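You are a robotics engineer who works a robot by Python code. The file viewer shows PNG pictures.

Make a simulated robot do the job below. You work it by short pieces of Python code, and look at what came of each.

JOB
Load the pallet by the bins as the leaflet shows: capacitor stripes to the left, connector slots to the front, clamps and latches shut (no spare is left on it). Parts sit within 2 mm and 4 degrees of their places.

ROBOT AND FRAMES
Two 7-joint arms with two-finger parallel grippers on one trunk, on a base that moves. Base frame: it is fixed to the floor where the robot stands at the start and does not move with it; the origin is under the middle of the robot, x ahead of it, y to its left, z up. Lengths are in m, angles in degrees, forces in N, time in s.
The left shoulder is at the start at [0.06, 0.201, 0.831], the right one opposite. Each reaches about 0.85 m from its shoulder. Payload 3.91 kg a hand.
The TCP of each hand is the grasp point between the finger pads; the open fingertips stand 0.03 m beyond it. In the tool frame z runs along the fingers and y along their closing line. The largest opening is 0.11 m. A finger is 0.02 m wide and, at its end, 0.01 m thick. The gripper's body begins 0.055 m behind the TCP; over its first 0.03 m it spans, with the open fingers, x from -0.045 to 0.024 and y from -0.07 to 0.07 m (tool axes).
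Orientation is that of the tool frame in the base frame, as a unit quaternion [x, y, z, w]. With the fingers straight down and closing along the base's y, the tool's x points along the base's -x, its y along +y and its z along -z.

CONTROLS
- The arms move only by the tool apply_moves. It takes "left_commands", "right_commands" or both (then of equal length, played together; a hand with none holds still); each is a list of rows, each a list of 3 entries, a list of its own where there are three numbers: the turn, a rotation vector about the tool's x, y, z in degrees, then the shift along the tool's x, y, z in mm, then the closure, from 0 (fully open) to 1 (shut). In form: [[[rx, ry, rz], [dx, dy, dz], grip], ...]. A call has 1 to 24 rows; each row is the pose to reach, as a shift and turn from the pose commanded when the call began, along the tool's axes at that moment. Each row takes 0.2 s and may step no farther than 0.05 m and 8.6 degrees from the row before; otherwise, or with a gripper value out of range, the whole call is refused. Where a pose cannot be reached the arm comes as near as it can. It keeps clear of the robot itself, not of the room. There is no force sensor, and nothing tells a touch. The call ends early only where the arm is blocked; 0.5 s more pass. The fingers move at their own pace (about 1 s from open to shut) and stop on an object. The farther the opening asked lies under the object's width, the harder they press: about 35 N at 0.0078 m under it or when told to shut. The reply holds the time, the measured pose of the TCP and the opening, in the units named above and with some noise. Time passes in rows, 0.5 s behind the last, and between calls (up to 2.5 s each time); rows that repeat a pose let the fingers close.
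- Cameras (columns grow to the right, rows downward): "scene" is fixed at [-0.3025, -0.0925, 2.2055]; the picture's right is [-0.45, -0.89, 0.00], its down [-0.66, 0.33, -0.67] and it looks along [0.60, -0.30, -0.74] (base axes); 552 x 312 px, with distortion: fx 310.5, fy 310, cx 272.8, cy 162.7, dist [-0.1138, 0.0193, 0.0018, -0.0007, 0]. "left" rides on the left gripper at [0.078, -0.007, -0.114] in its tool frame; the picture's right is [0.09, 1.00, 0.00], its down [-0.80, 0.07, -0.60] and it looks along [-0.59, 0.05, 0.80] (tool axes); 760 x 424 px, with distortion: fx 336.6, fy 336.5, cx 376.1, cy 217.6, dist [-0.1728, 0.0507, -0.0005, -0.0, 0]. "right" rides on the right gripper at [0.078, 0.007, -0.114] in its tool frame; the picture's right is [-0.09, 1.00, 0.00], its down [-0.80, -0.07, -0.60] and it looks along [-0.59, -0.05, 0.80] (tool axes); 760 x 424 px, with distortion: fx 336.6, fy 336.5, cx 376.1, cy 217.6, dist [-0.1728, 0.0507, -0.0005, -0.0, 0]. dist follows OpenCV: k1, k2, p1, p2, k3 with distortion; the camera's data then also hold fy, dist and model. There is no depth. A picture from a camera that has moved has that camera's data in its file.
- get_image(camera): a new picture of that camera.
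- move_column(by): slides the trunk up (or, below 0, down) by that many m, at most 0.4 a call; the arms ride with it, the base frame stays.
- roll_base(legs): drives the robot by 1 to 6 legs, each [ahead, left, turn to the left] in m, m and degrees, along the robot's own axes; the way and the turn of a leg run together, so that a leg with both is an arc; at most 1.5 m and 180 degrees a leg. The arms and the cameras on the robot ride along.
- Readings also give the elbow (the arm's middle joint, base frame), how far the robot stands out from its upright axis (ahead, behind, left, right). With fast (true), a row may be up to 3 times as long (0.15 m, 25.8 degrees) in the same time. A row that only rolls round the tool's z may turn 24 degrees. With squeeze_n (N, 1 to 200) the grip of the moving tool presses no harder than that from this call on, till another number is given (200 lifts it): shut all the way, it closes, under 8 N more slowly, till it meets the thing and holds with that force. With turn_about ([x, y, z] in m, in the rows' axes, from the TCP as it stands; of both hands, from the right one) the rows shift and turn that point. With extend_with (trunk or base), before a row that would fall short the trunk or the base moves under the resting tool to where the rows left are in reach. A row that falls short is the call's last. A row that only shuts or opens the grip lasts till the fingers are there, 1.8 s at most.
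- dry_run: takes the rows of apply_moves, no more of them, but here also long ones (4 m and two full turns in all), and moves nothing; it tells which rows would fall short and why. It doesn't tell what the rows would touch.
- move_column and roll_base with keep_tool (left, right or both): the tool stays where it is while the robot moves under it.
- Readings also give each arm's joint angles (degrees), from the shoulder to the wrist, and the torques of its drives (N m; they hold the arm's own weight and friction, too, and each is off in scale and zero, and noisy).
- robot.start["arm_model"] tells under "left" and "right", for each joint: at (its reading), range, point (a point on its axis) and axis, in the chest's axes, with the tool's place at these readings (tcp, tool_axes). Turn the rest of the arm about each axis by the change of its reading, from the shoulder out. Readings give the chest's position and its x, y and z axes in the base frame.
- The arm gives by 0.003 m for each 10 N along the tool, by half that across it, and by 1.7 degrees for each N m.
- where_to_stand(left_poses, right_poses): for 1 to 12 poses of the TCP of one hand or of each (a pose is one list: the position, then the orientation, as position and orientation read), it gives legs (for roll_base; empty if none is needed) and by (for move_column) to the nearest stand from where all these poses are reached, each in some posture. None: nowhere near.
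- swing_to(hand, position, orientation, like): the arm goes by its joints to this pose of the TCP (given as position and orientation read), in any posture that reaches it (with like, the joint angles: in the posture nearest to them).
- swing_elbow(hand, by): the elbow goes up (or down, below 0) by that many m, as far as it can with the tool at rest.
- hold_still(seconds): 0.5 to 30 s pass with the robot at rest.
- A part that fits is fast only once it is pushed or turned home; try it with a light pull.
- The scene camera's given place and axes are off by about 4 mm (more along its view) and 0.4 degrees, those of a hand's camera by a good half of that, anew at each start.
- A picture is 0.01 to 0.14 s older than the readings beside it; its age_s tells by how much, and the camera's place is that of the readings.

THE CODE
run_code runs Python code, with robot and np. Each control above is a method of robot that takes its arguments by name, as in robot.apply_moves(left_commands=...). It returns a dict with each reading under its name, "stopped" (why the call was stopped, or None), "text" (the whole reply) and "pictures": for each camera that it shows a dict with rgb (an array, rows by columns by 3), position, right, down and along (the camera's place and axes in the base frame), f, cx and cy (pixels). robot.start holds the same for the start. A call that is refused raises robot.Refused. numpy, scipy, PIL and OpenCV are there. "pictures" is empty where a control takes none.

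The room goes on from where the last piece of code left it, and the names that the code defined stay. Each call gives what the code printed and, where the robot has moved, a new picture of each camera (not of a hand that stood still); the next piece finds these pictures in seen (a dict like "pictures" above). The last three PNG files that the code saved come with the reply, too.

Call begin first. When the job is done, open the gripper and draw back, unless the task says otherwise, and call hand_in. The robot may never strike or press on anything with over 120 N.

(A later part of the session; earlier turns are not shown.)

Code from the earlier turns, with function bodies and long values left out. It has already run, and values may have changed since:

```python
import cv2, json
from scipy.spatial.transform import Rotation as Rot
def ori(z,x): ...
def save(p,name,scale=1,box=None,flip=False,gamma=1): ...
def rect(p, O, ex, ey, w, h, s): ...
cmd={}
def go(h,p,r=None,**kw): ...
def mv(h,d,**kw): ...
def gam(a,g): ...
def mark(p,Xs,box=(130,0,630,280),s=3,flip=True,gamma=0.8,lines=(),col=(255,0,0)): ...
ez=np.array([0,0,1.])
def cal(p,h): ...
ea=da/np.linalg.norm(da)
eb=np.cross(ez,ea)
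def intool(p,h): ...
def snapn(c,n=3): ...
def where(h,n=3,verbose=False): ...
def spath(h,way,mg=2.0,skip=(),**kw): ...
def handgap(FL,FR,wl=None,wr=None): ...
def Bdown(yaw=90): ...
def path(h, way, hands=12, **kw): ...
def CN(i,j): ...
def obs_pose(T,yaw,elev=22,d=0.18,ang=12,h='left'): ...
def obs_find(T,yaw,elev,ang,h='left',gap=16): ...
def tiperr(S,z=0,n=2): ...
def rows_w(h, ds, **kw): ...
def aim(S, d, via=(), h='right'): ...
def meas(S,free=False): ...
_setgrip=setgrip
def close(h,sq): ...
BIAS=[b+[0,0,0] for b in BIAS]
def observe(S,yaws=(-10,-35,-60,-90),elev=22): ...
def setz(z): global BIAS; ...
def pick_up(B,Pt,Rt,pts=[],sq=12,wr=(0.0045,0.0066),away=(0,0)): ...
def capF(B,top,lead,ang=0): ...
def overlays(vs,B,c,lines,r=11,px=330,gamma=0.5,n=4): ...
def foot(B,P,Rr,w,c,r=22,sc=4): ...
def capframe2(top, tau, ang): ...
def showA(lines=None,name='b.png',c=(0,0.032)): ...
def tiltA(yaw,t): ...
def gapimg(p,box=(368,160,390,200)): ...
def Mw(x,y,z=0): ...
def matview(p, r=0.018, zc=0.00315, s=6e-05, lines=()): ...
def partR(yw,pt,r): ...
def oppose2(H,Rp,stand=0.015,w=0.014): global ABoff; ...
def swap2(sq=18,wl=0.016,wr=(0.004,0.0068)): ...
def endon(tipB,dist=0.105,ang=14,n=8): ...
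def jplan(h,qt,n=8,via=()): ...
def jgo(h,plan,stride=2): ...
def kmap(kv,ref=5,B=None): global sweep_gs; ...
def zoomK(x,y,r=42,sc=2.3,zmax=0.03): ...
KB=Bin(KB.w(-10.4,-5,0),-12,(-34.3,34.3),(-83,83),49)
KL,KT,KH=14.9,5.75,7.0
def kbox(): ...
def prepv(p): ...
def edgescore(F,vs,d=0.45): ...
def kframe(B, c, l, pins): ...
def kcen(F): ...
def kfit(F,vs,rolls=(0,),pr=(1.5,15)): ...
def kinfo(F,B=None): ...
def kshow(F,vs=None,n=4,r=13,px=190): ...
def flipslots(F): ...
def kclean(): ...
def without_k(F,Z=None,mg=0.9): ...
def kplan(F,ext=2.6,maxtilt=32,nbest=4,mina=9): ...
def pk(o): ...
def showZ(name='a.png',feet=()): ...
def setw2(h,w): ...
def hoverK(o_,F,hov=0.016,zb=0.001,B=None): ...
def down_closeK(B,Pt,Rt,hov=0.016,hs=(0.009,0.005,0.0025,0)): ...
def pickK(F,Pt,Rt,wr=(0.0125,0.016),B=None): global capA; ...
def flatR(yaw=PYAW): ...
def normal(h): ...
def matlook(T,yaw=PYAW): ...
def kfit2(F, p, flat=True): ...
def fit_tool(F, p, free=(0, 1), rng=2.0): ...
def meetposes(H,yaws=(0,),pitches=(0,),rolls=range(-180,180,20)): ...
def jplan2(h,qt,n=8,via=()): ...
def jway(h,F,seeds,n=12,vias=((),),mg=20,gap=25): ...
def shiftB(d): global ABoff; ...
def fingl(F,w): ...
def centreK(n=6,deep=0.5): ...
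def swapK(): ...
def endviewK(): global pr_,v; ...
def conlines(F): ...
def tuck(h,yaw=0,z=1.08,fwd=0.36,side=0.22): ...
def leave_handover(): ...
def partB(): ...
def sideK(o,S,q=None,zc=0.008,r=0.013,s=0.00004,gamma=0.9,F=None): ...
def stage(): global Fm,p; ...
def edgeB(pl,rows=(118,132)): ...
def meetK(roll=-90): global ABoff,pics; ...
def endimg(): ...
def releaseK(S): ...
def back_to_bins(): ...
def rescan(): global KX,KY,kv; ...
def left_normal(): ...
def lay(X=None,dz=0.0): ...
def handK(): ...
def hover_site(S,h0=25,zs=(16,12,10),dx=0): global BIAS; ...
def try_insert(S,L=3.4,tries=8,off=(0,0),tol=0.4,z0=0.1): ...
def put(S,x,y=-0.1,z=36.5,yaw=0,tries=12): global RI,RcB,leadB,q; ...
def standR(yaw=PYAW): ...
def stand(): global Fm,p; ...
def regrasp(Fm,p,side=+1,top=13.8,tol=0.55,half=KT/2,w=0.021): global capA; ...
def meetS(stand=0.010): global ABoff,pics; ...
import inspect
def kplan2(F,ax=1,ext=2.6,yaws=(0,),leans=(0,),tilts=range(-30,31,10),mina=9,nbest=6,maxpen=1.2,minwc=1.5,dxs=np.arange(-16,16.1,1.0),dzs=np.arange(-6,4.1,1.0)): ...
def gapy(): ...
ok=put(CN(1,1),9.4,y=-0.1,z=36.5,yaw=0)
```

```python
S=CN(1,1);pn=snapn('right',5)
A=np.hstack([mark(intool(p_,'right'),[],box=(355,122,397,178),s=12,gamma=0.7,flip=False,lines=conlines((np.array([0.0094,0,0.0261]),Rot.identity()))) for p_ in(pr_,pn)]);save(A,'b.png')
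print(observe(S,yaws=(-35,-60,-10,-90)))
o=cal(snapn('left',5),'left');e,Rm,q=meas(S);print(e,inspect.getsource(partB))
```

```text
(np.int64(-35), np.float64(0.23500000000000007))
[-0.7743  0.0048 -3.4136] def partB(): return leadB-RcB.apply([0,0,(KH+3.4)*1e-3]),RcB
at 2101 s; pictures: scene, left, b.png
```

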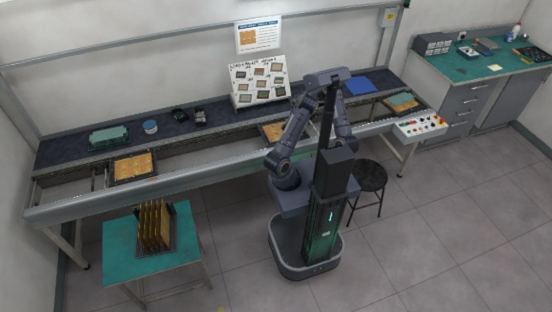

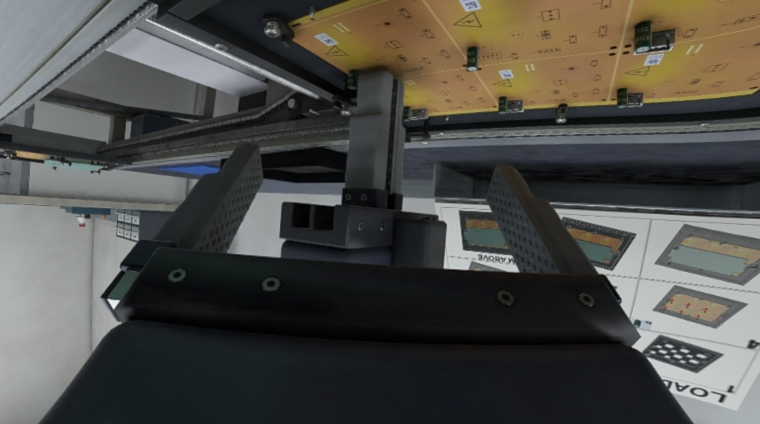

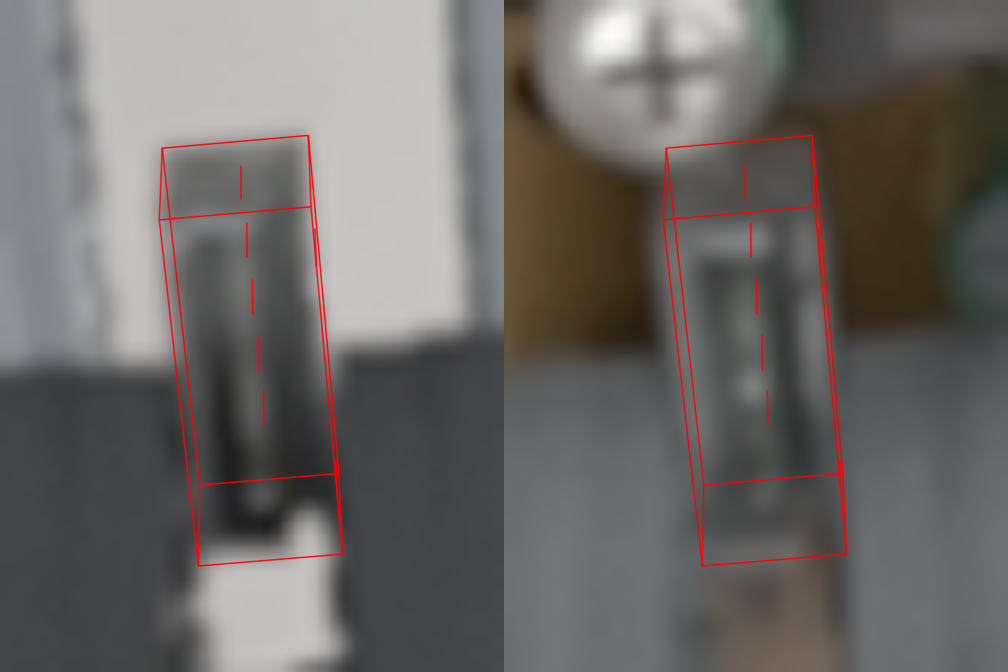

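```python
mv('left',[0,0,0.03]);print(observe(S,yaws=(0,-3,3)))
o=cal(snapn('left',6),'left');e,Rm,q=meas(S);print(e)
save(np.hstack([sideK(o,S-0.0074*ea,r=0.012,s=0.00004,F=F_,gamma=0.6) for F_ in ((S+KH*1e-3*ez,ori(-ez,ea)),None)]),'a.png')
```

```text
(np.int64(0), np.float64(0.20000000000000004))
[-0.6973  0.1169 -3.6791]
at 2108 s; pictures: scene, left, a.png
```

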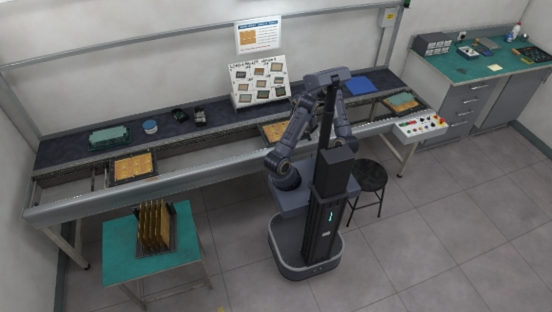

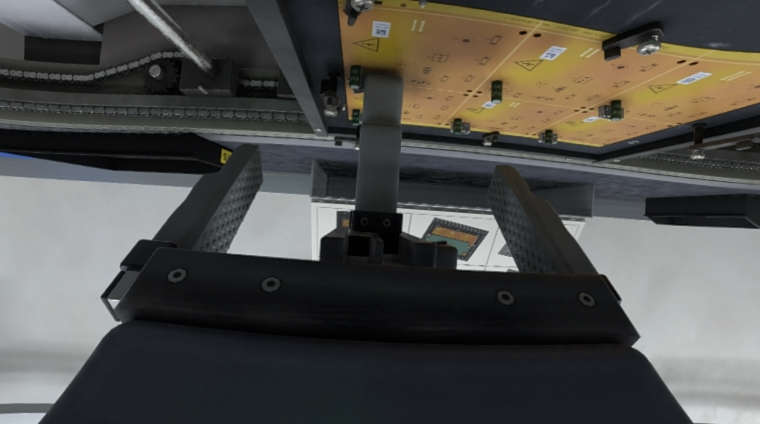

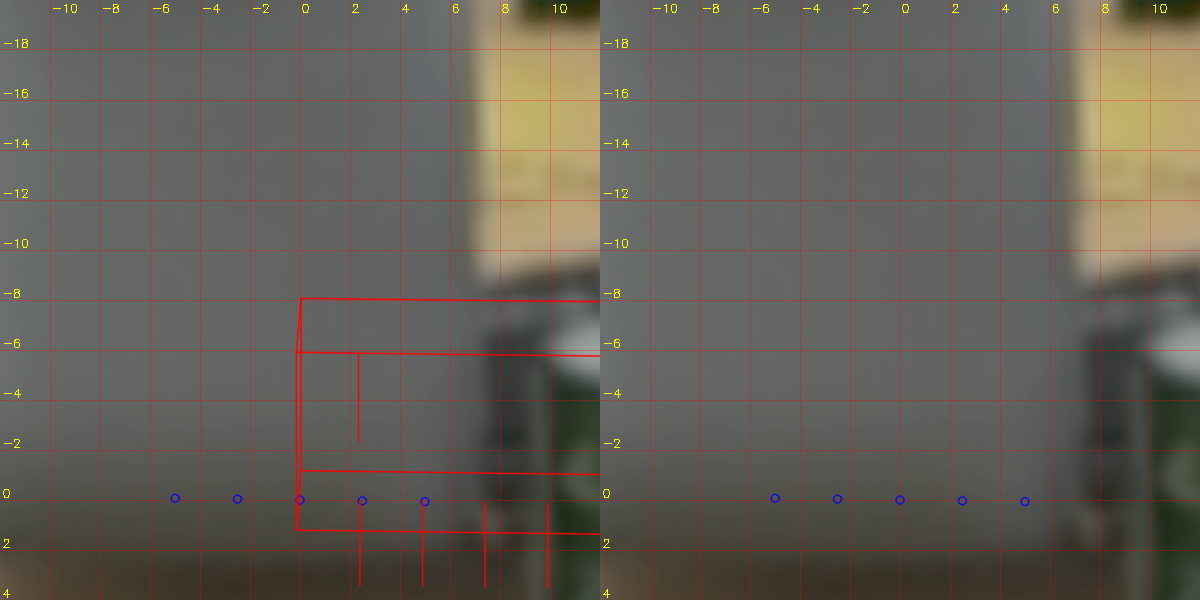

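```python
aim(S,[-0.7,0.1,-5.6]);print(meas(S)[0]);aim(S,[-0.7,0.1,-6.0]);print(meas(S)[0])
mv('left',[0,0,0.03]);print(observe(S,yaws=(-90,-87,-93)))
o=cal(snapn('left',6),'left');e,Rm,q=meas(S);print(e)
save(np.hstack([sideK(o,S-0.0074*ea,r=0.012,s=0.00004,F=F_,gamma=0.6) for F_ in ((S+KH*1e-3*ez,ori(-ez,ea)),None)]),'a.png')
```

```text
[-0.6918  0.1185 -3.6817]
[-0.9498  0.1374 -4.2443]
Traceback (most recent call last):
  File "code245", line 2, in <module>
    mv('left',[0,0,0.03]);print(observe(S,yaws=(-90,-87,-93)))
    ~~^^^^^^^^^^^^^^^^^^^
  File "code20", line 43, in mv
    def mv(h,d,**kw): return go(h,cmd[h][0]+np.array(d,float),None,**kw)
                             ~~^^^^^^^^^^^^^^^^^^^^^^^^^^^^^^^^^^^^^^^^^
  File "code20", line 42, in go
    def go(h,p,r=None,**kw): return path(h,[(p,r)],**kw)
                                    ~~~~^^^^^^^^^^^^^^^^
  File "code92", line 15, in path
    if g<hands and g<g0-0.5: raise Fail(f'hands too near: {g:.1f} (now {g0:.1f})')
                             ^^^^^^^^^^^^^^^^^^^^^^^^^^^^^^^^^^^^^^^^^^^^^^^^^^^^^
Fail: hands too near: 8.5 (now 18.8)
at 2109 s; pictures: scene
```

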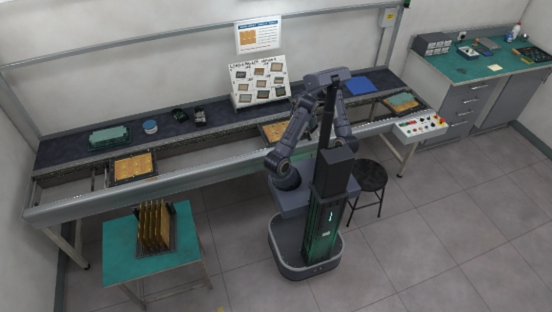

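```python
aim(S,[-0.8,0.1,-5.0])
mv('left',-0.04*eb+[0,0,0.02]);print(observe(S,yaws=(-90,-87,-93)))
o=cal(snapn('left',6),'left');e,Rm,q=meas(S);print(e)
save(np.hstack([sideK(o,S-0.0074*ea,r=0.012,s=0.00004,F=F_,gamma=0.6) for F_ in ((S+KH*1e-3*ez,ori(-ez,ea)),None)]),'a.png')
```

```text
-90 ['left hand would fall short: row 4, 5, 6, 7, 8, 9, 10, 11, 12, 13, 14 (row 4: the arm would meet the other arm;', 'left hand would fall short: row 3, 4, 5, 6, 7, 8, 9, 10, 11, 12, 13, 14, 15, 16, 17,
-87 ['left hand would fall short: row 4, 5, 6, 7, 8, 9, 10 (row 4: the arm would meet the other arm; short by 0.02 m', 'left hand would fall short: row 3, 4, 5, 6, 7, 8, 9, 10, 11, 12, 13, 14, 15, 16, 17,
-93 ['left hand would fall short: row 3, 4, 5, 6, 7, 8, 9, 10, 11, 12, 13, 14 (row 3: the arm would meet the other a', 'left hand would fall short: row 2, 3, 4, 5, 6, 7, 8, 9, 10, 11, 12, 13, 14, 15, 16, 
None
[-1.2237  0.2822 -4.5479]
at 2110 s; pictures: scene, left, a.png
```

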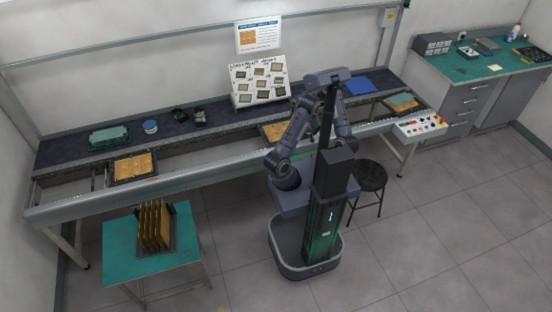

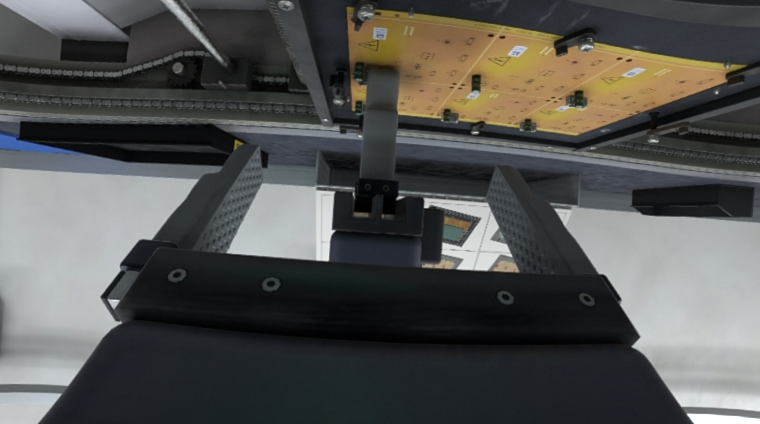

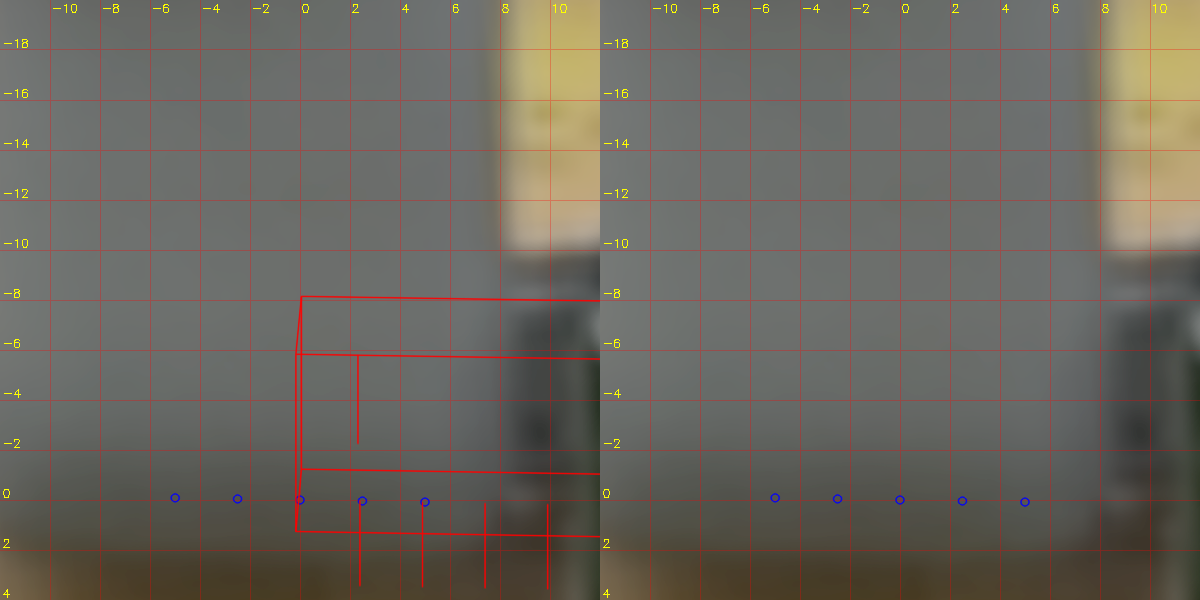

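```python
pn=snapn('right',5)
A=np.hstack([mark(intool(p_,'right'),[],box=(355,122,397,178),s=12,gamma=0.7,flip=False,lines=conlines((np.array([0.0094,0,0.0261]),Rot.identity()))) for p_ in(pr_,pn)]);save(A,'b.png')
Fk=lambda S:(S+KH*1e-3*ez,ori(-ez,ea))
L=sum([conlines(Fk(CN(i,j))) for i,j in[(0,0),(1,0),(1,1),(-1,1),(-1,0)]],[])
save(np.vstack([mark(o,[],box=(335,55,475,130),s=9,gamma=0.7,lines=l) for l in (L,[])]),'a.png')
```

```text
at 2110 s; pictures: b.png, a.png
```

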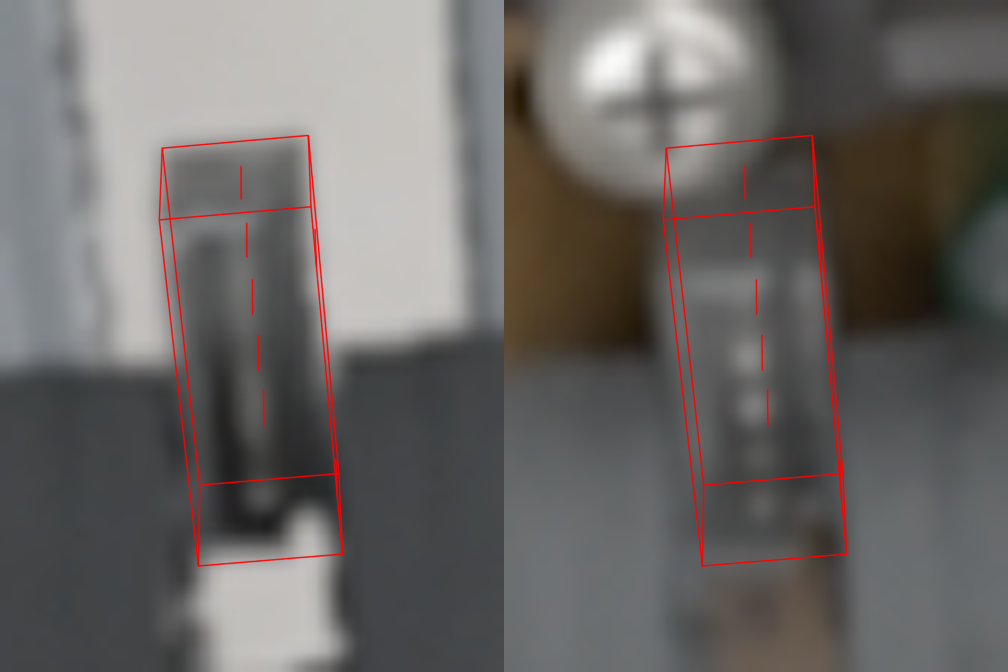

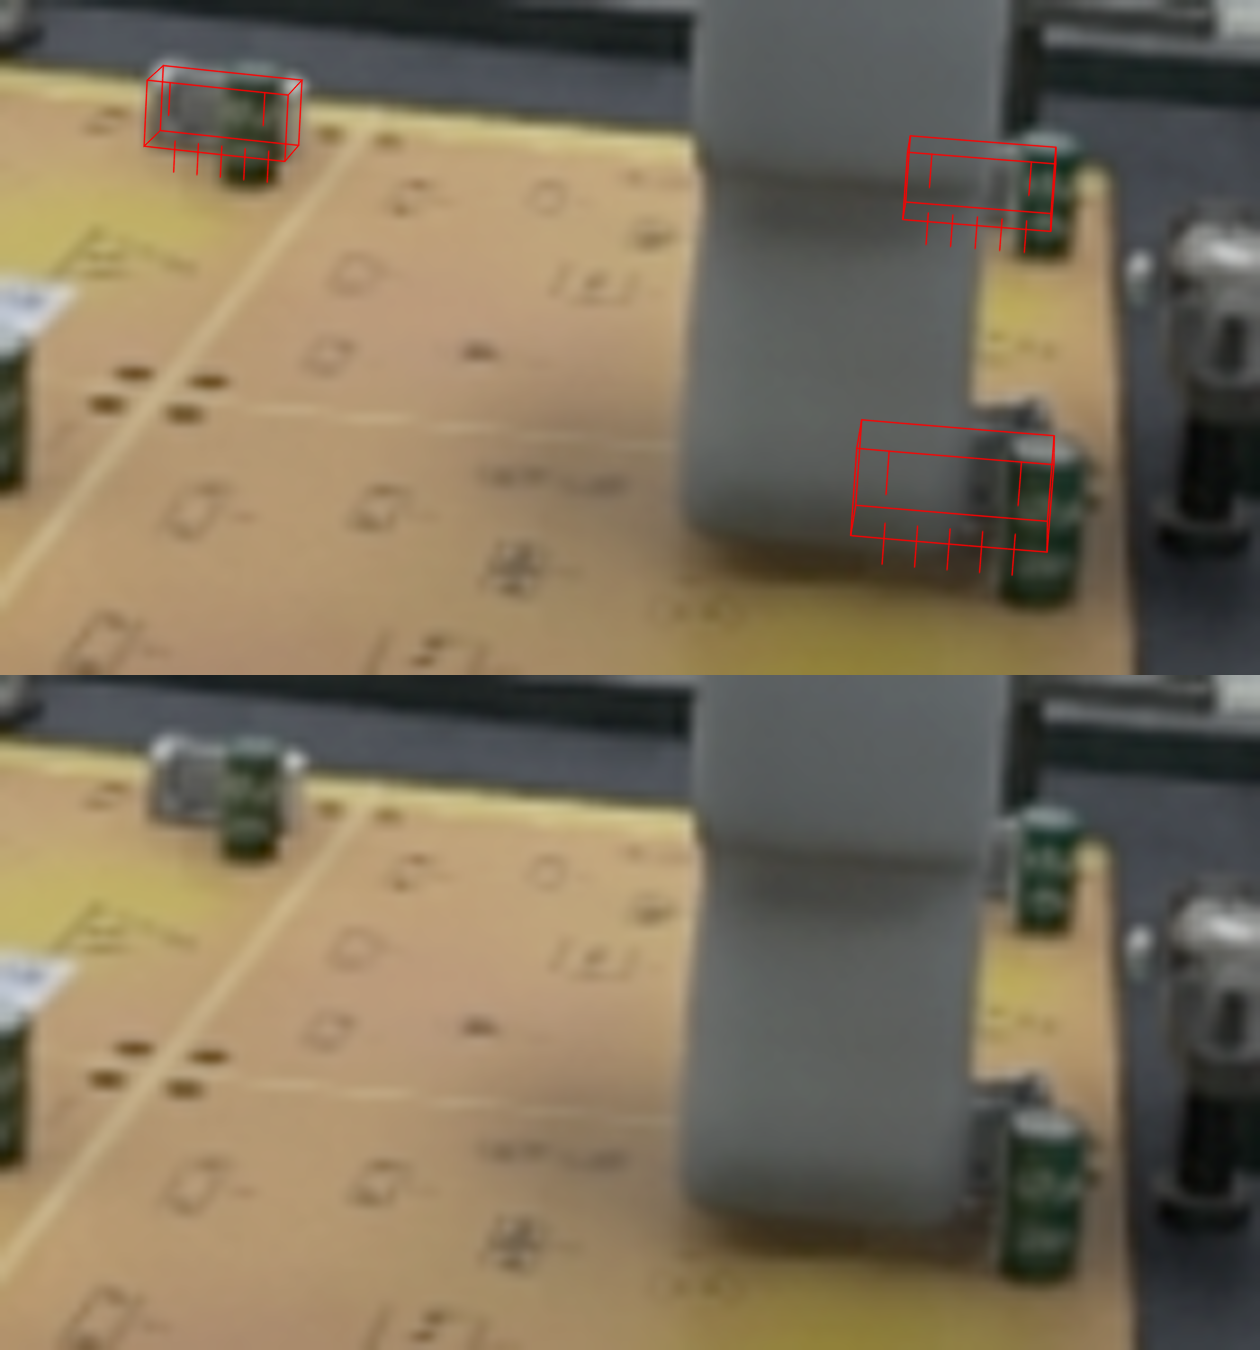

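```python
aim(S,[-1.5,0.2,16],via=[[-1.2,0.2,-3],[-1.0,0.2,-1],[-1.0,0.2,1],[-1.0,0.2,3],[-1.2,0.2,6],[-1.5,0.2,11]])
e,Rm,q=meas(S);print(e,q['w'])
o=cal(snapn('left',6),'left');pn=snapn('right',5)
A=np.hstack([mark(intool(p_,'right'),[],box=(355,122,397,178),s=12,gamma=0.7,flip=False,lines=conlines((np.array([0.0094,0,0.0261]),Rot.identity()))) for p_ in(pr_,pn)]);save(A,'b.png')
save(np.hstack([sideK(o,S,zc=0.016,r=0.018,s=0.00006,q=q_,gamma=0.8) for q_ in (q,None)]),'a.png')
```

```text
[-3.3199 -0.4017 14.0639] 0.0049
at 2112 s; pictures: scene, right, b.png, a.png
```

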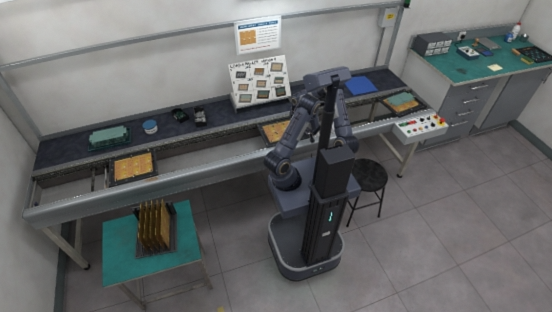

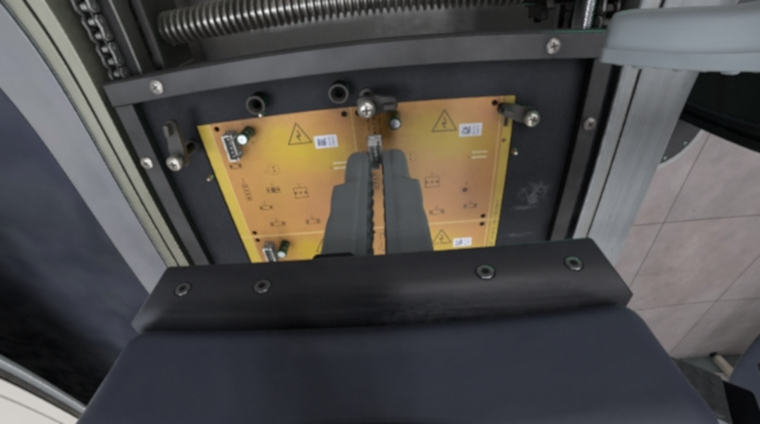

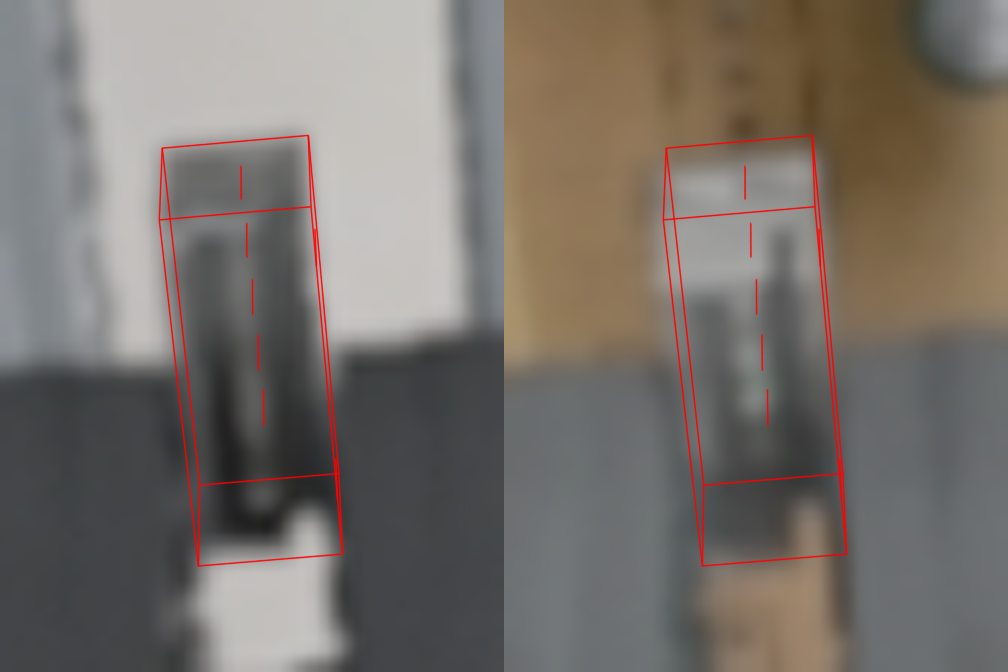

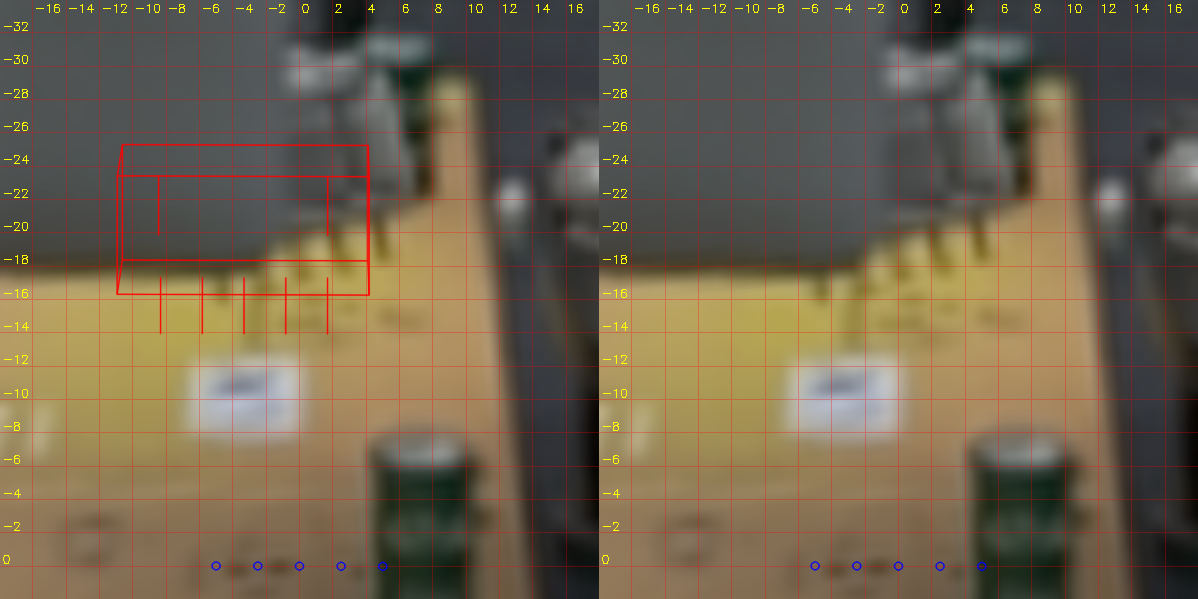

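```python
P_,Rm,q=where('right',6);print(q['nreg'] if 'nreg' in q else q.keys())
H_=[S+ea*x*1e-3 for x in(-5,-2.5,0,2.5,5)]
a=gam(rect(q,S,ea,-eb,700,400,0.00004),0.9);b=a.copy()
for x in(-5,-2.5,0,2.5,5): cv2.circle(b,(int((x/0.04+349.5)*16),int(199.5*16)),12*16,(255,0,0),1,cv2.LINE_AA,4)
save(np.vstack([a,b]),'a.png')
```

```text
31
at 2112 s; pictures: a.png
```

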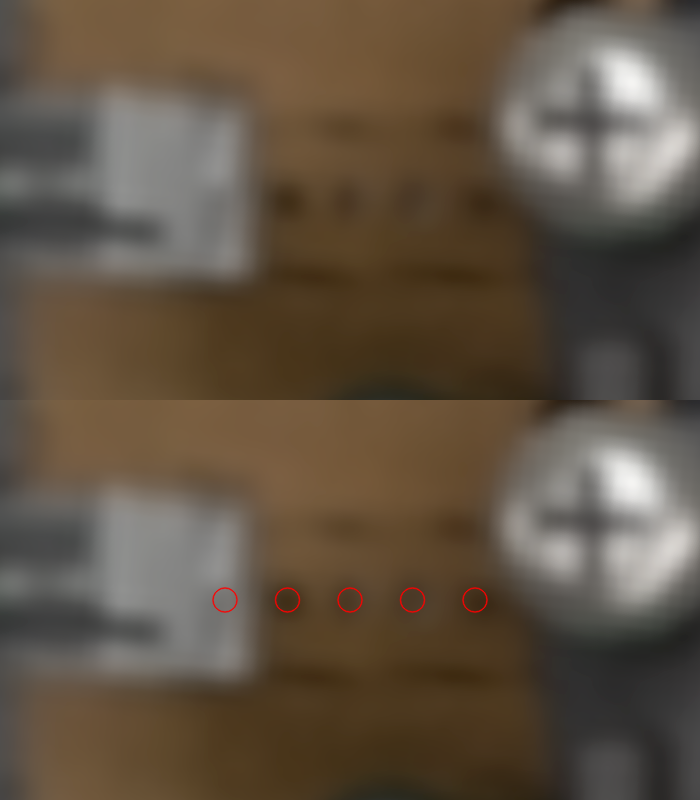

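```python
print(close('right',28))
leadB=np.array([11.9,-0.1,33.45])*1e-3;RcB=Rot.from_euler('y',15,degrees=True);RI=Bdown(90)*Rot.from_euler('y',11,degrees=True).inv()
print(RI.apply([1,0,0])@ea,RI.apply([1,0,0])[2])
mv('left',-0.02*eb)
P=S+0.022*ez-0.002*ea-RI.apply(leadB);print(round(handgap(cmd['left'],(P,RI)),1) if False else '');path('right',[(cmd['right'][0]+[0,0,0.008],cmd['right'][1]),(P,RI)],free=False,step=0.005)
e,Rm,q=tiperr(S);er=RI*Rm.inv();print('arrive',e.round(2),er.as_rotvec(degrees=True).round(2),q['nreg'])
p0,r0=cmd['right'];r1=er*r0;go('right',p0+r0.apply(leadB)-r1.apply(leadB),r1,free=False,chk=False)
BIAS=[];e,Rm,q=meas(S,True)
for z in(18,15,12):
    aim(S,[-1.5,0,z]);e,Rm,q=meas(S,True);print(e.round(2),q['nreg'])
print(observe(S,yaws=(0,),elev=17))
o=cal(snapn('left',8),'left');e,Rm,q=meas(S);print(e)
save(np.hstack([sideK(o,S,zc=0.011,r=0.015,s=0.00004,q=q_,gamma=0.9) for q_ in (q,None)]),'a.png')
```

```text
0.005
0.9816271834476641 -0.1908089953765448

arrive [-3.11 -1.1  23.53] [ 0.23 -0.12 -0.03] 41
[-0.84  0.41 18.66] 36
[-1.57  0.74 15.8 ] 37
[-1.42 -0.78 11.53] 35
0 hands too near: 2.4 (now 33.7)
None
[-1.3365 -0.7576 11.6886]
at 2117 s; pictures: scene, right, left, a.png
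```

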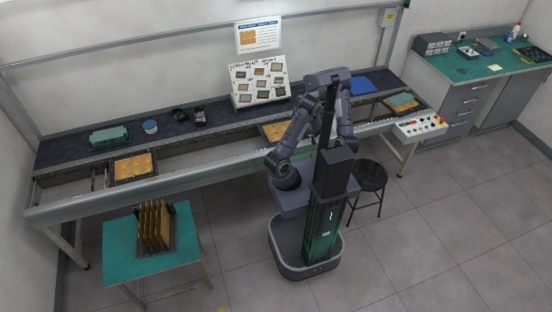

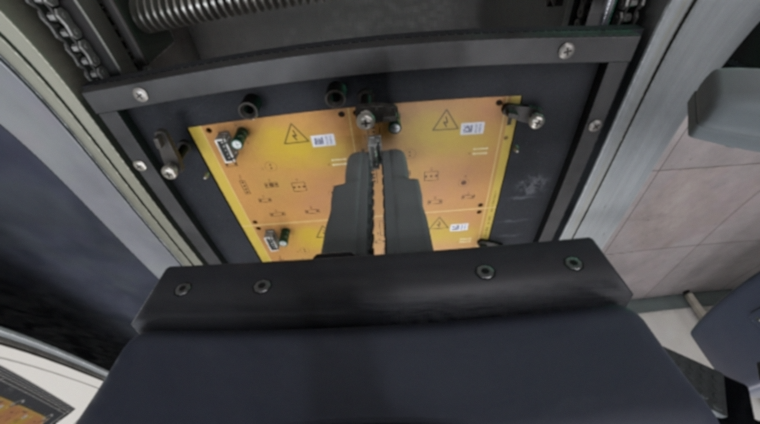

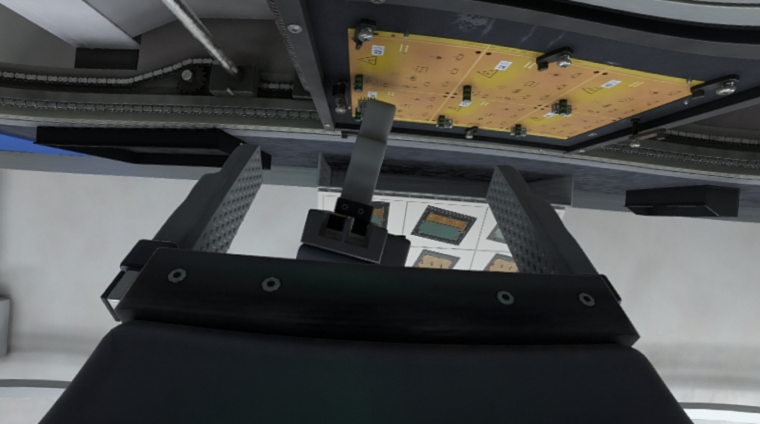

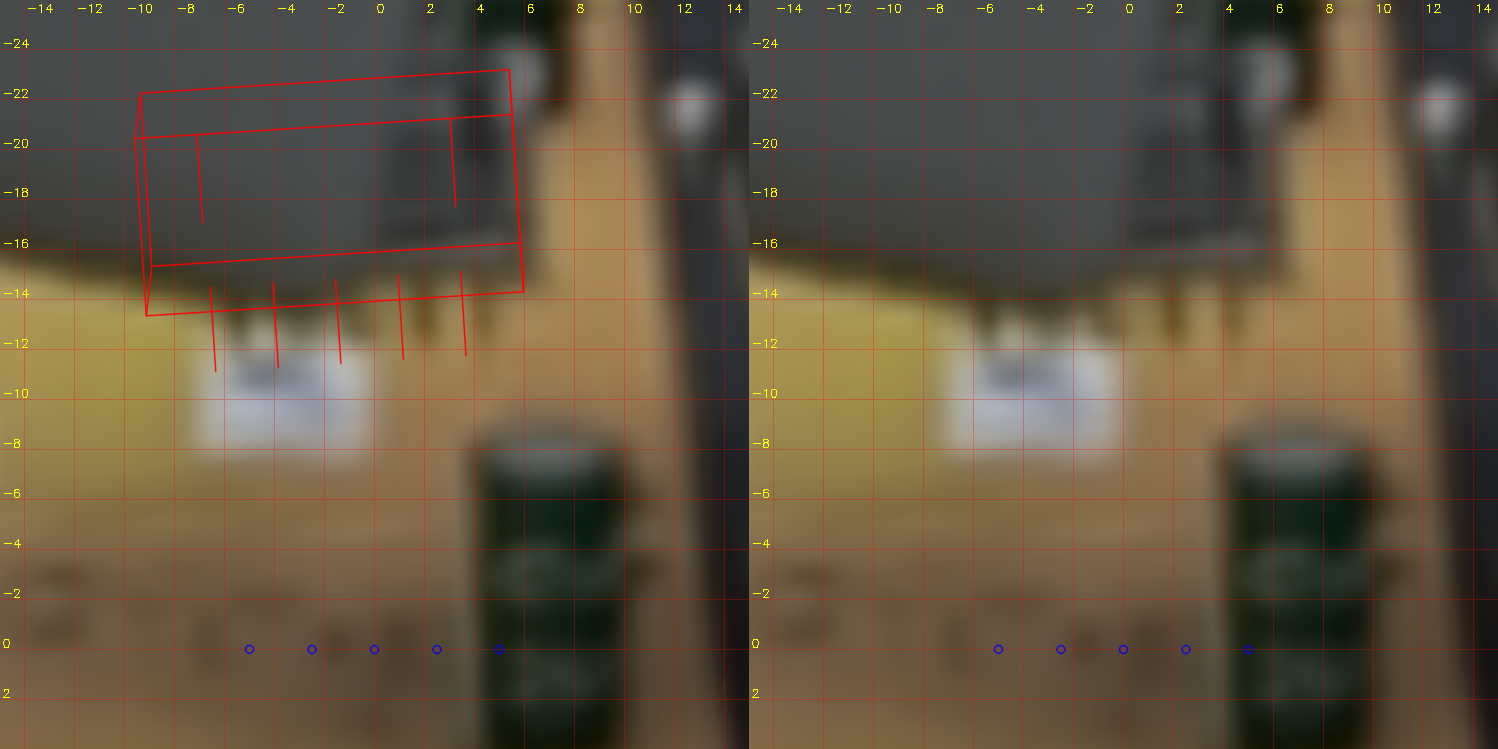

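```python
for z in(8,5,4):
    aim(S,[-0.8,0,z]);e,Rm,q=meas(S,True);print(e.round(2),q['nreg'])
d=obs_find(S+0.003*ez,0,22,12);print(d)
spath('left',[obs_pose(S+0.003*ez,0,22,d,14)],mg=5,step=0.02)
o=cal(snapn('left',10),'left');e,Rm,q=meas(S);print(e)
save(np.hstack([sideK(o,S,zc=0.006,r=0.012,s=0.000035,q=q_,gamma=0.7) for q_ in (q,None)]),'a.png')
```

```text
[-0.81  0.75  8.16] 36
[-1.65 -0.03  5.23] 35
[-1.21 -0.1   3.31] 33
0.21500000000000005
[-1.1893 -0.2656  3.3652]
at 2120 s; pictures: scene, right, left, a.png
```

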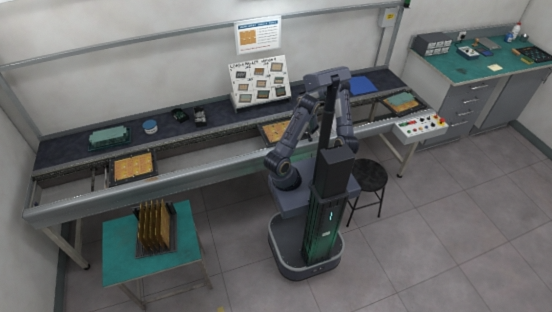

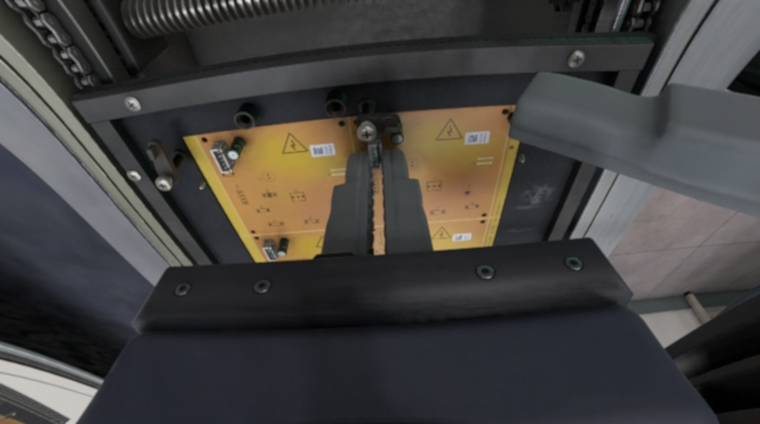

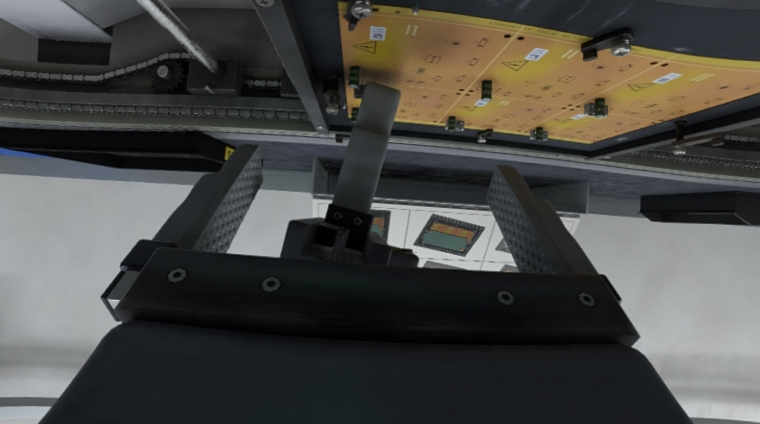

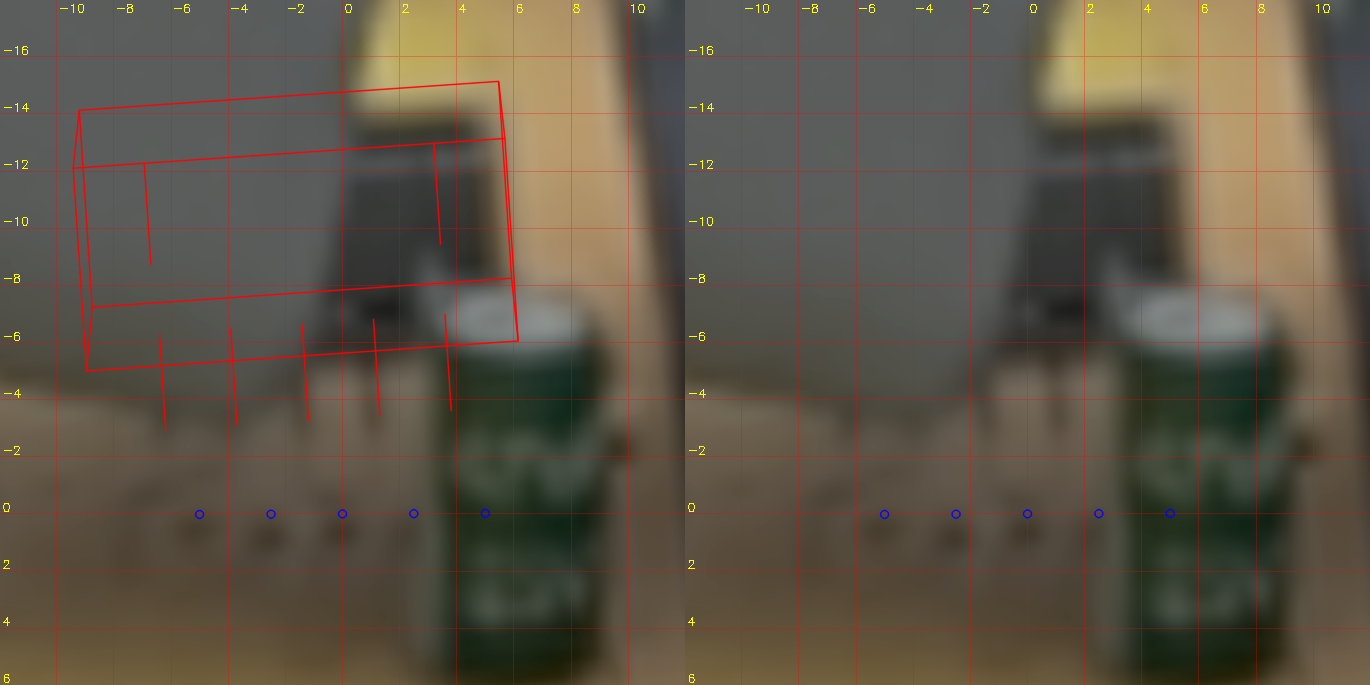

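```python
leadB=np.array([11.83,-0.1,33.3])*1e-3
mv('left',-0.02*eb+[0,0,0.007])
def light_insert(S,z0=0.2,tries=10,off=(0,0.1),tol=0.35,over=1.3):
    o=np.array([*off,0.])
    for t in range(tries):
        for k in range(6):
            aim(S,o+[0,0,z0+1.1],via=[o+[-0.4,0,z0+2.7]]);e,Rm,q=meas(S,True)
            if np.hypot(*(e-o)[:2])<tol and e[2]>z0+0.2: break
        e0=e;rows_w('right',[[0,0,-(e[2]-z0+over)]]);e,Rm,q=meas(S);print('from',e0.round(2),'down',e.round(2),q['nreg'])
        if e[2]<z0-0.75: return e,q
    aim(S,o+[0,0,z0+2]);return None,q
e,q=light_insert(S,tries=5)
o=cal(snapn('left',10),'left');e,Rm,q=meas(S);print(e)
save(np.hstack([sideK(o,S,zc=0.006,r=0.012,s=0.000035,q=q_,gamma=0.7) for q_ in (q,None)]),'a.png')
```

```text
from [-0.22  0.53  1.47] down [-0.19  0.33 -1.37] 31
[-0.2014  0.3339 -1.385 ]
at 2125 s; pictures: scene, right, left, a.png
```

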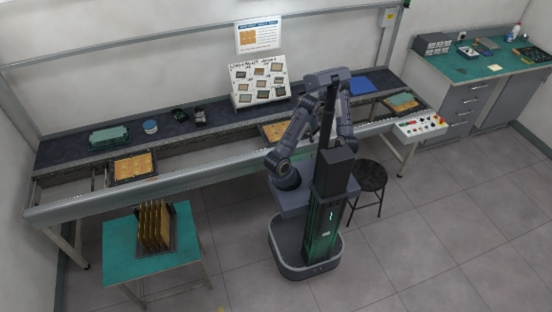

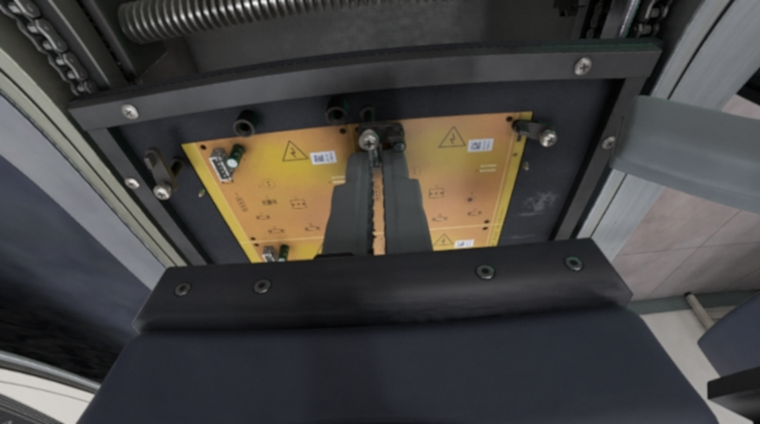

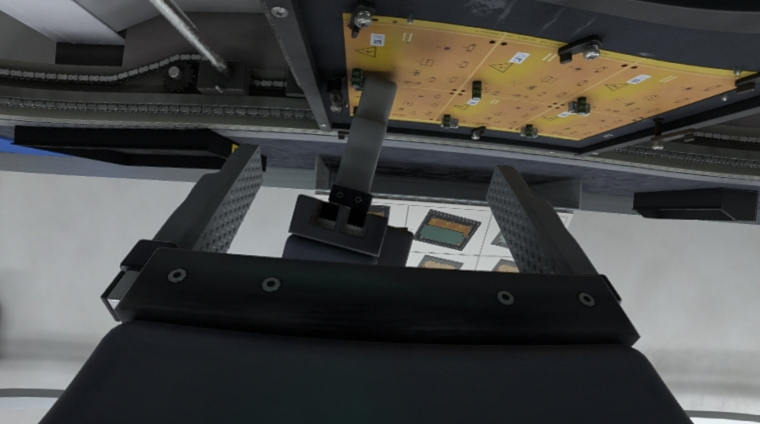

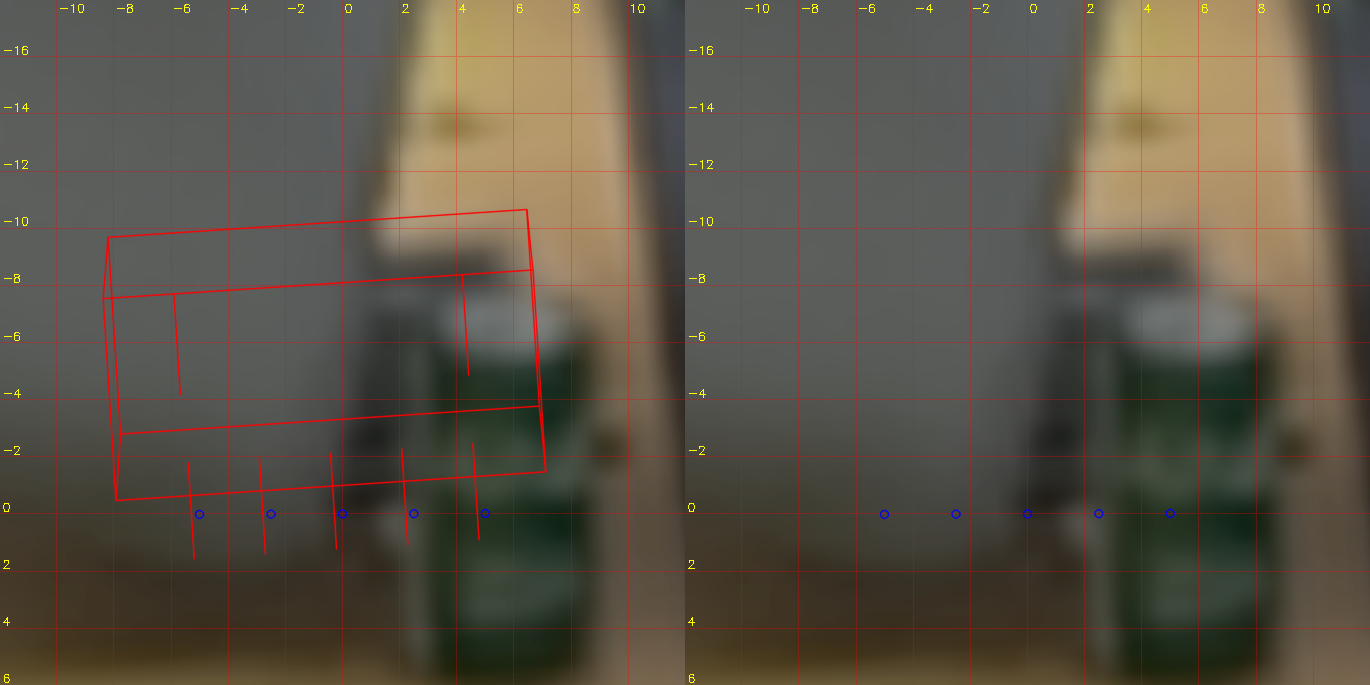

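```python
for dz in(-1.0,-1.0,-0.5):
    rows_w('right',[[0,0,dz]]);e,Rm,q=meas(S);print(e.round(2))
    if e[2]<-3.0: break
o=cal(snapn('left',10),'left')
save(np.hstack([sideK(o,S,zc=0.006,r=0.012,s=0.000035,q=q_,gamma=0.7) for q_ in (q,None)]),'a.png')
```

```text
[ 0.22  0.21 -2.26]
[ 0.39  0.05 -3.02]
at 2126 s; pictures: scene, a.png
```

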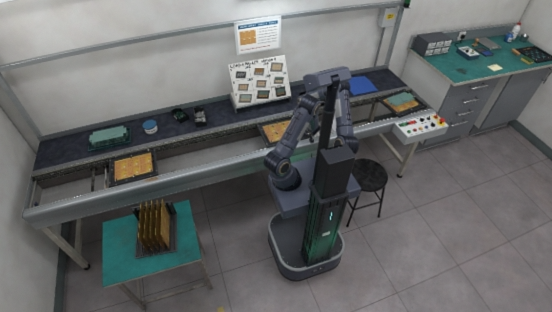

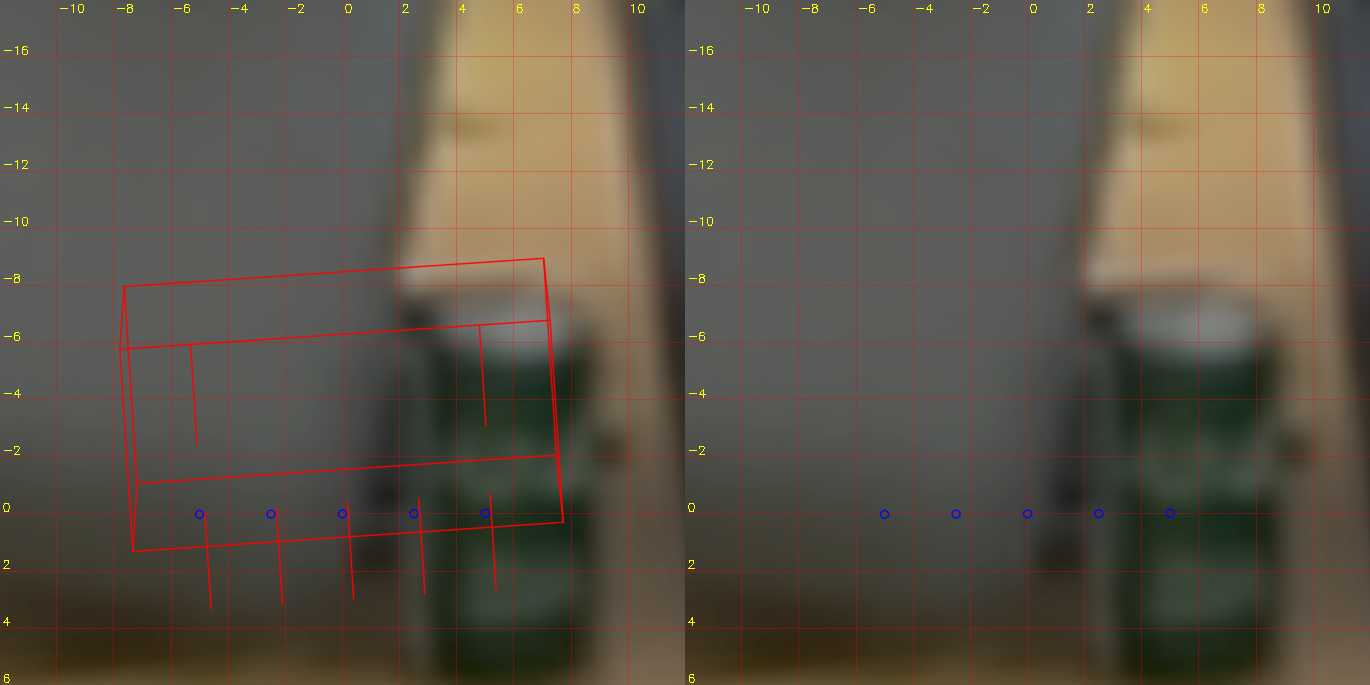

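```python
print(_setgrip('right',w=0.0095,squeeze_n=30))
rows_w('right',[[-1.2,0,1.0],[-2,0,4],[-3,0,9],[-4,0,16],[-5,0,32]])
e,Rm,q=meas(S);F=(S+KH*1e-3*ez,ori(-ez,ea));o=cal(snapn('left',10),'left')
save(np.hstack([overlays([q],KB,KB.c(S+0.004*ez-0.004*eb),L,r=15,px=420,gamma=0.8,n=1) for L in(conlines(F),[])]),'b.png')
save(np.hstack([sideK(o,S,zc=0.006,r=0.012,s=0.000035,F=F_,gamma=0.7) for F_ in (F,None)]),'a.png')
```

```text
0.0093
at 2128 s; pictures: scene, right, b.png, a.png
```

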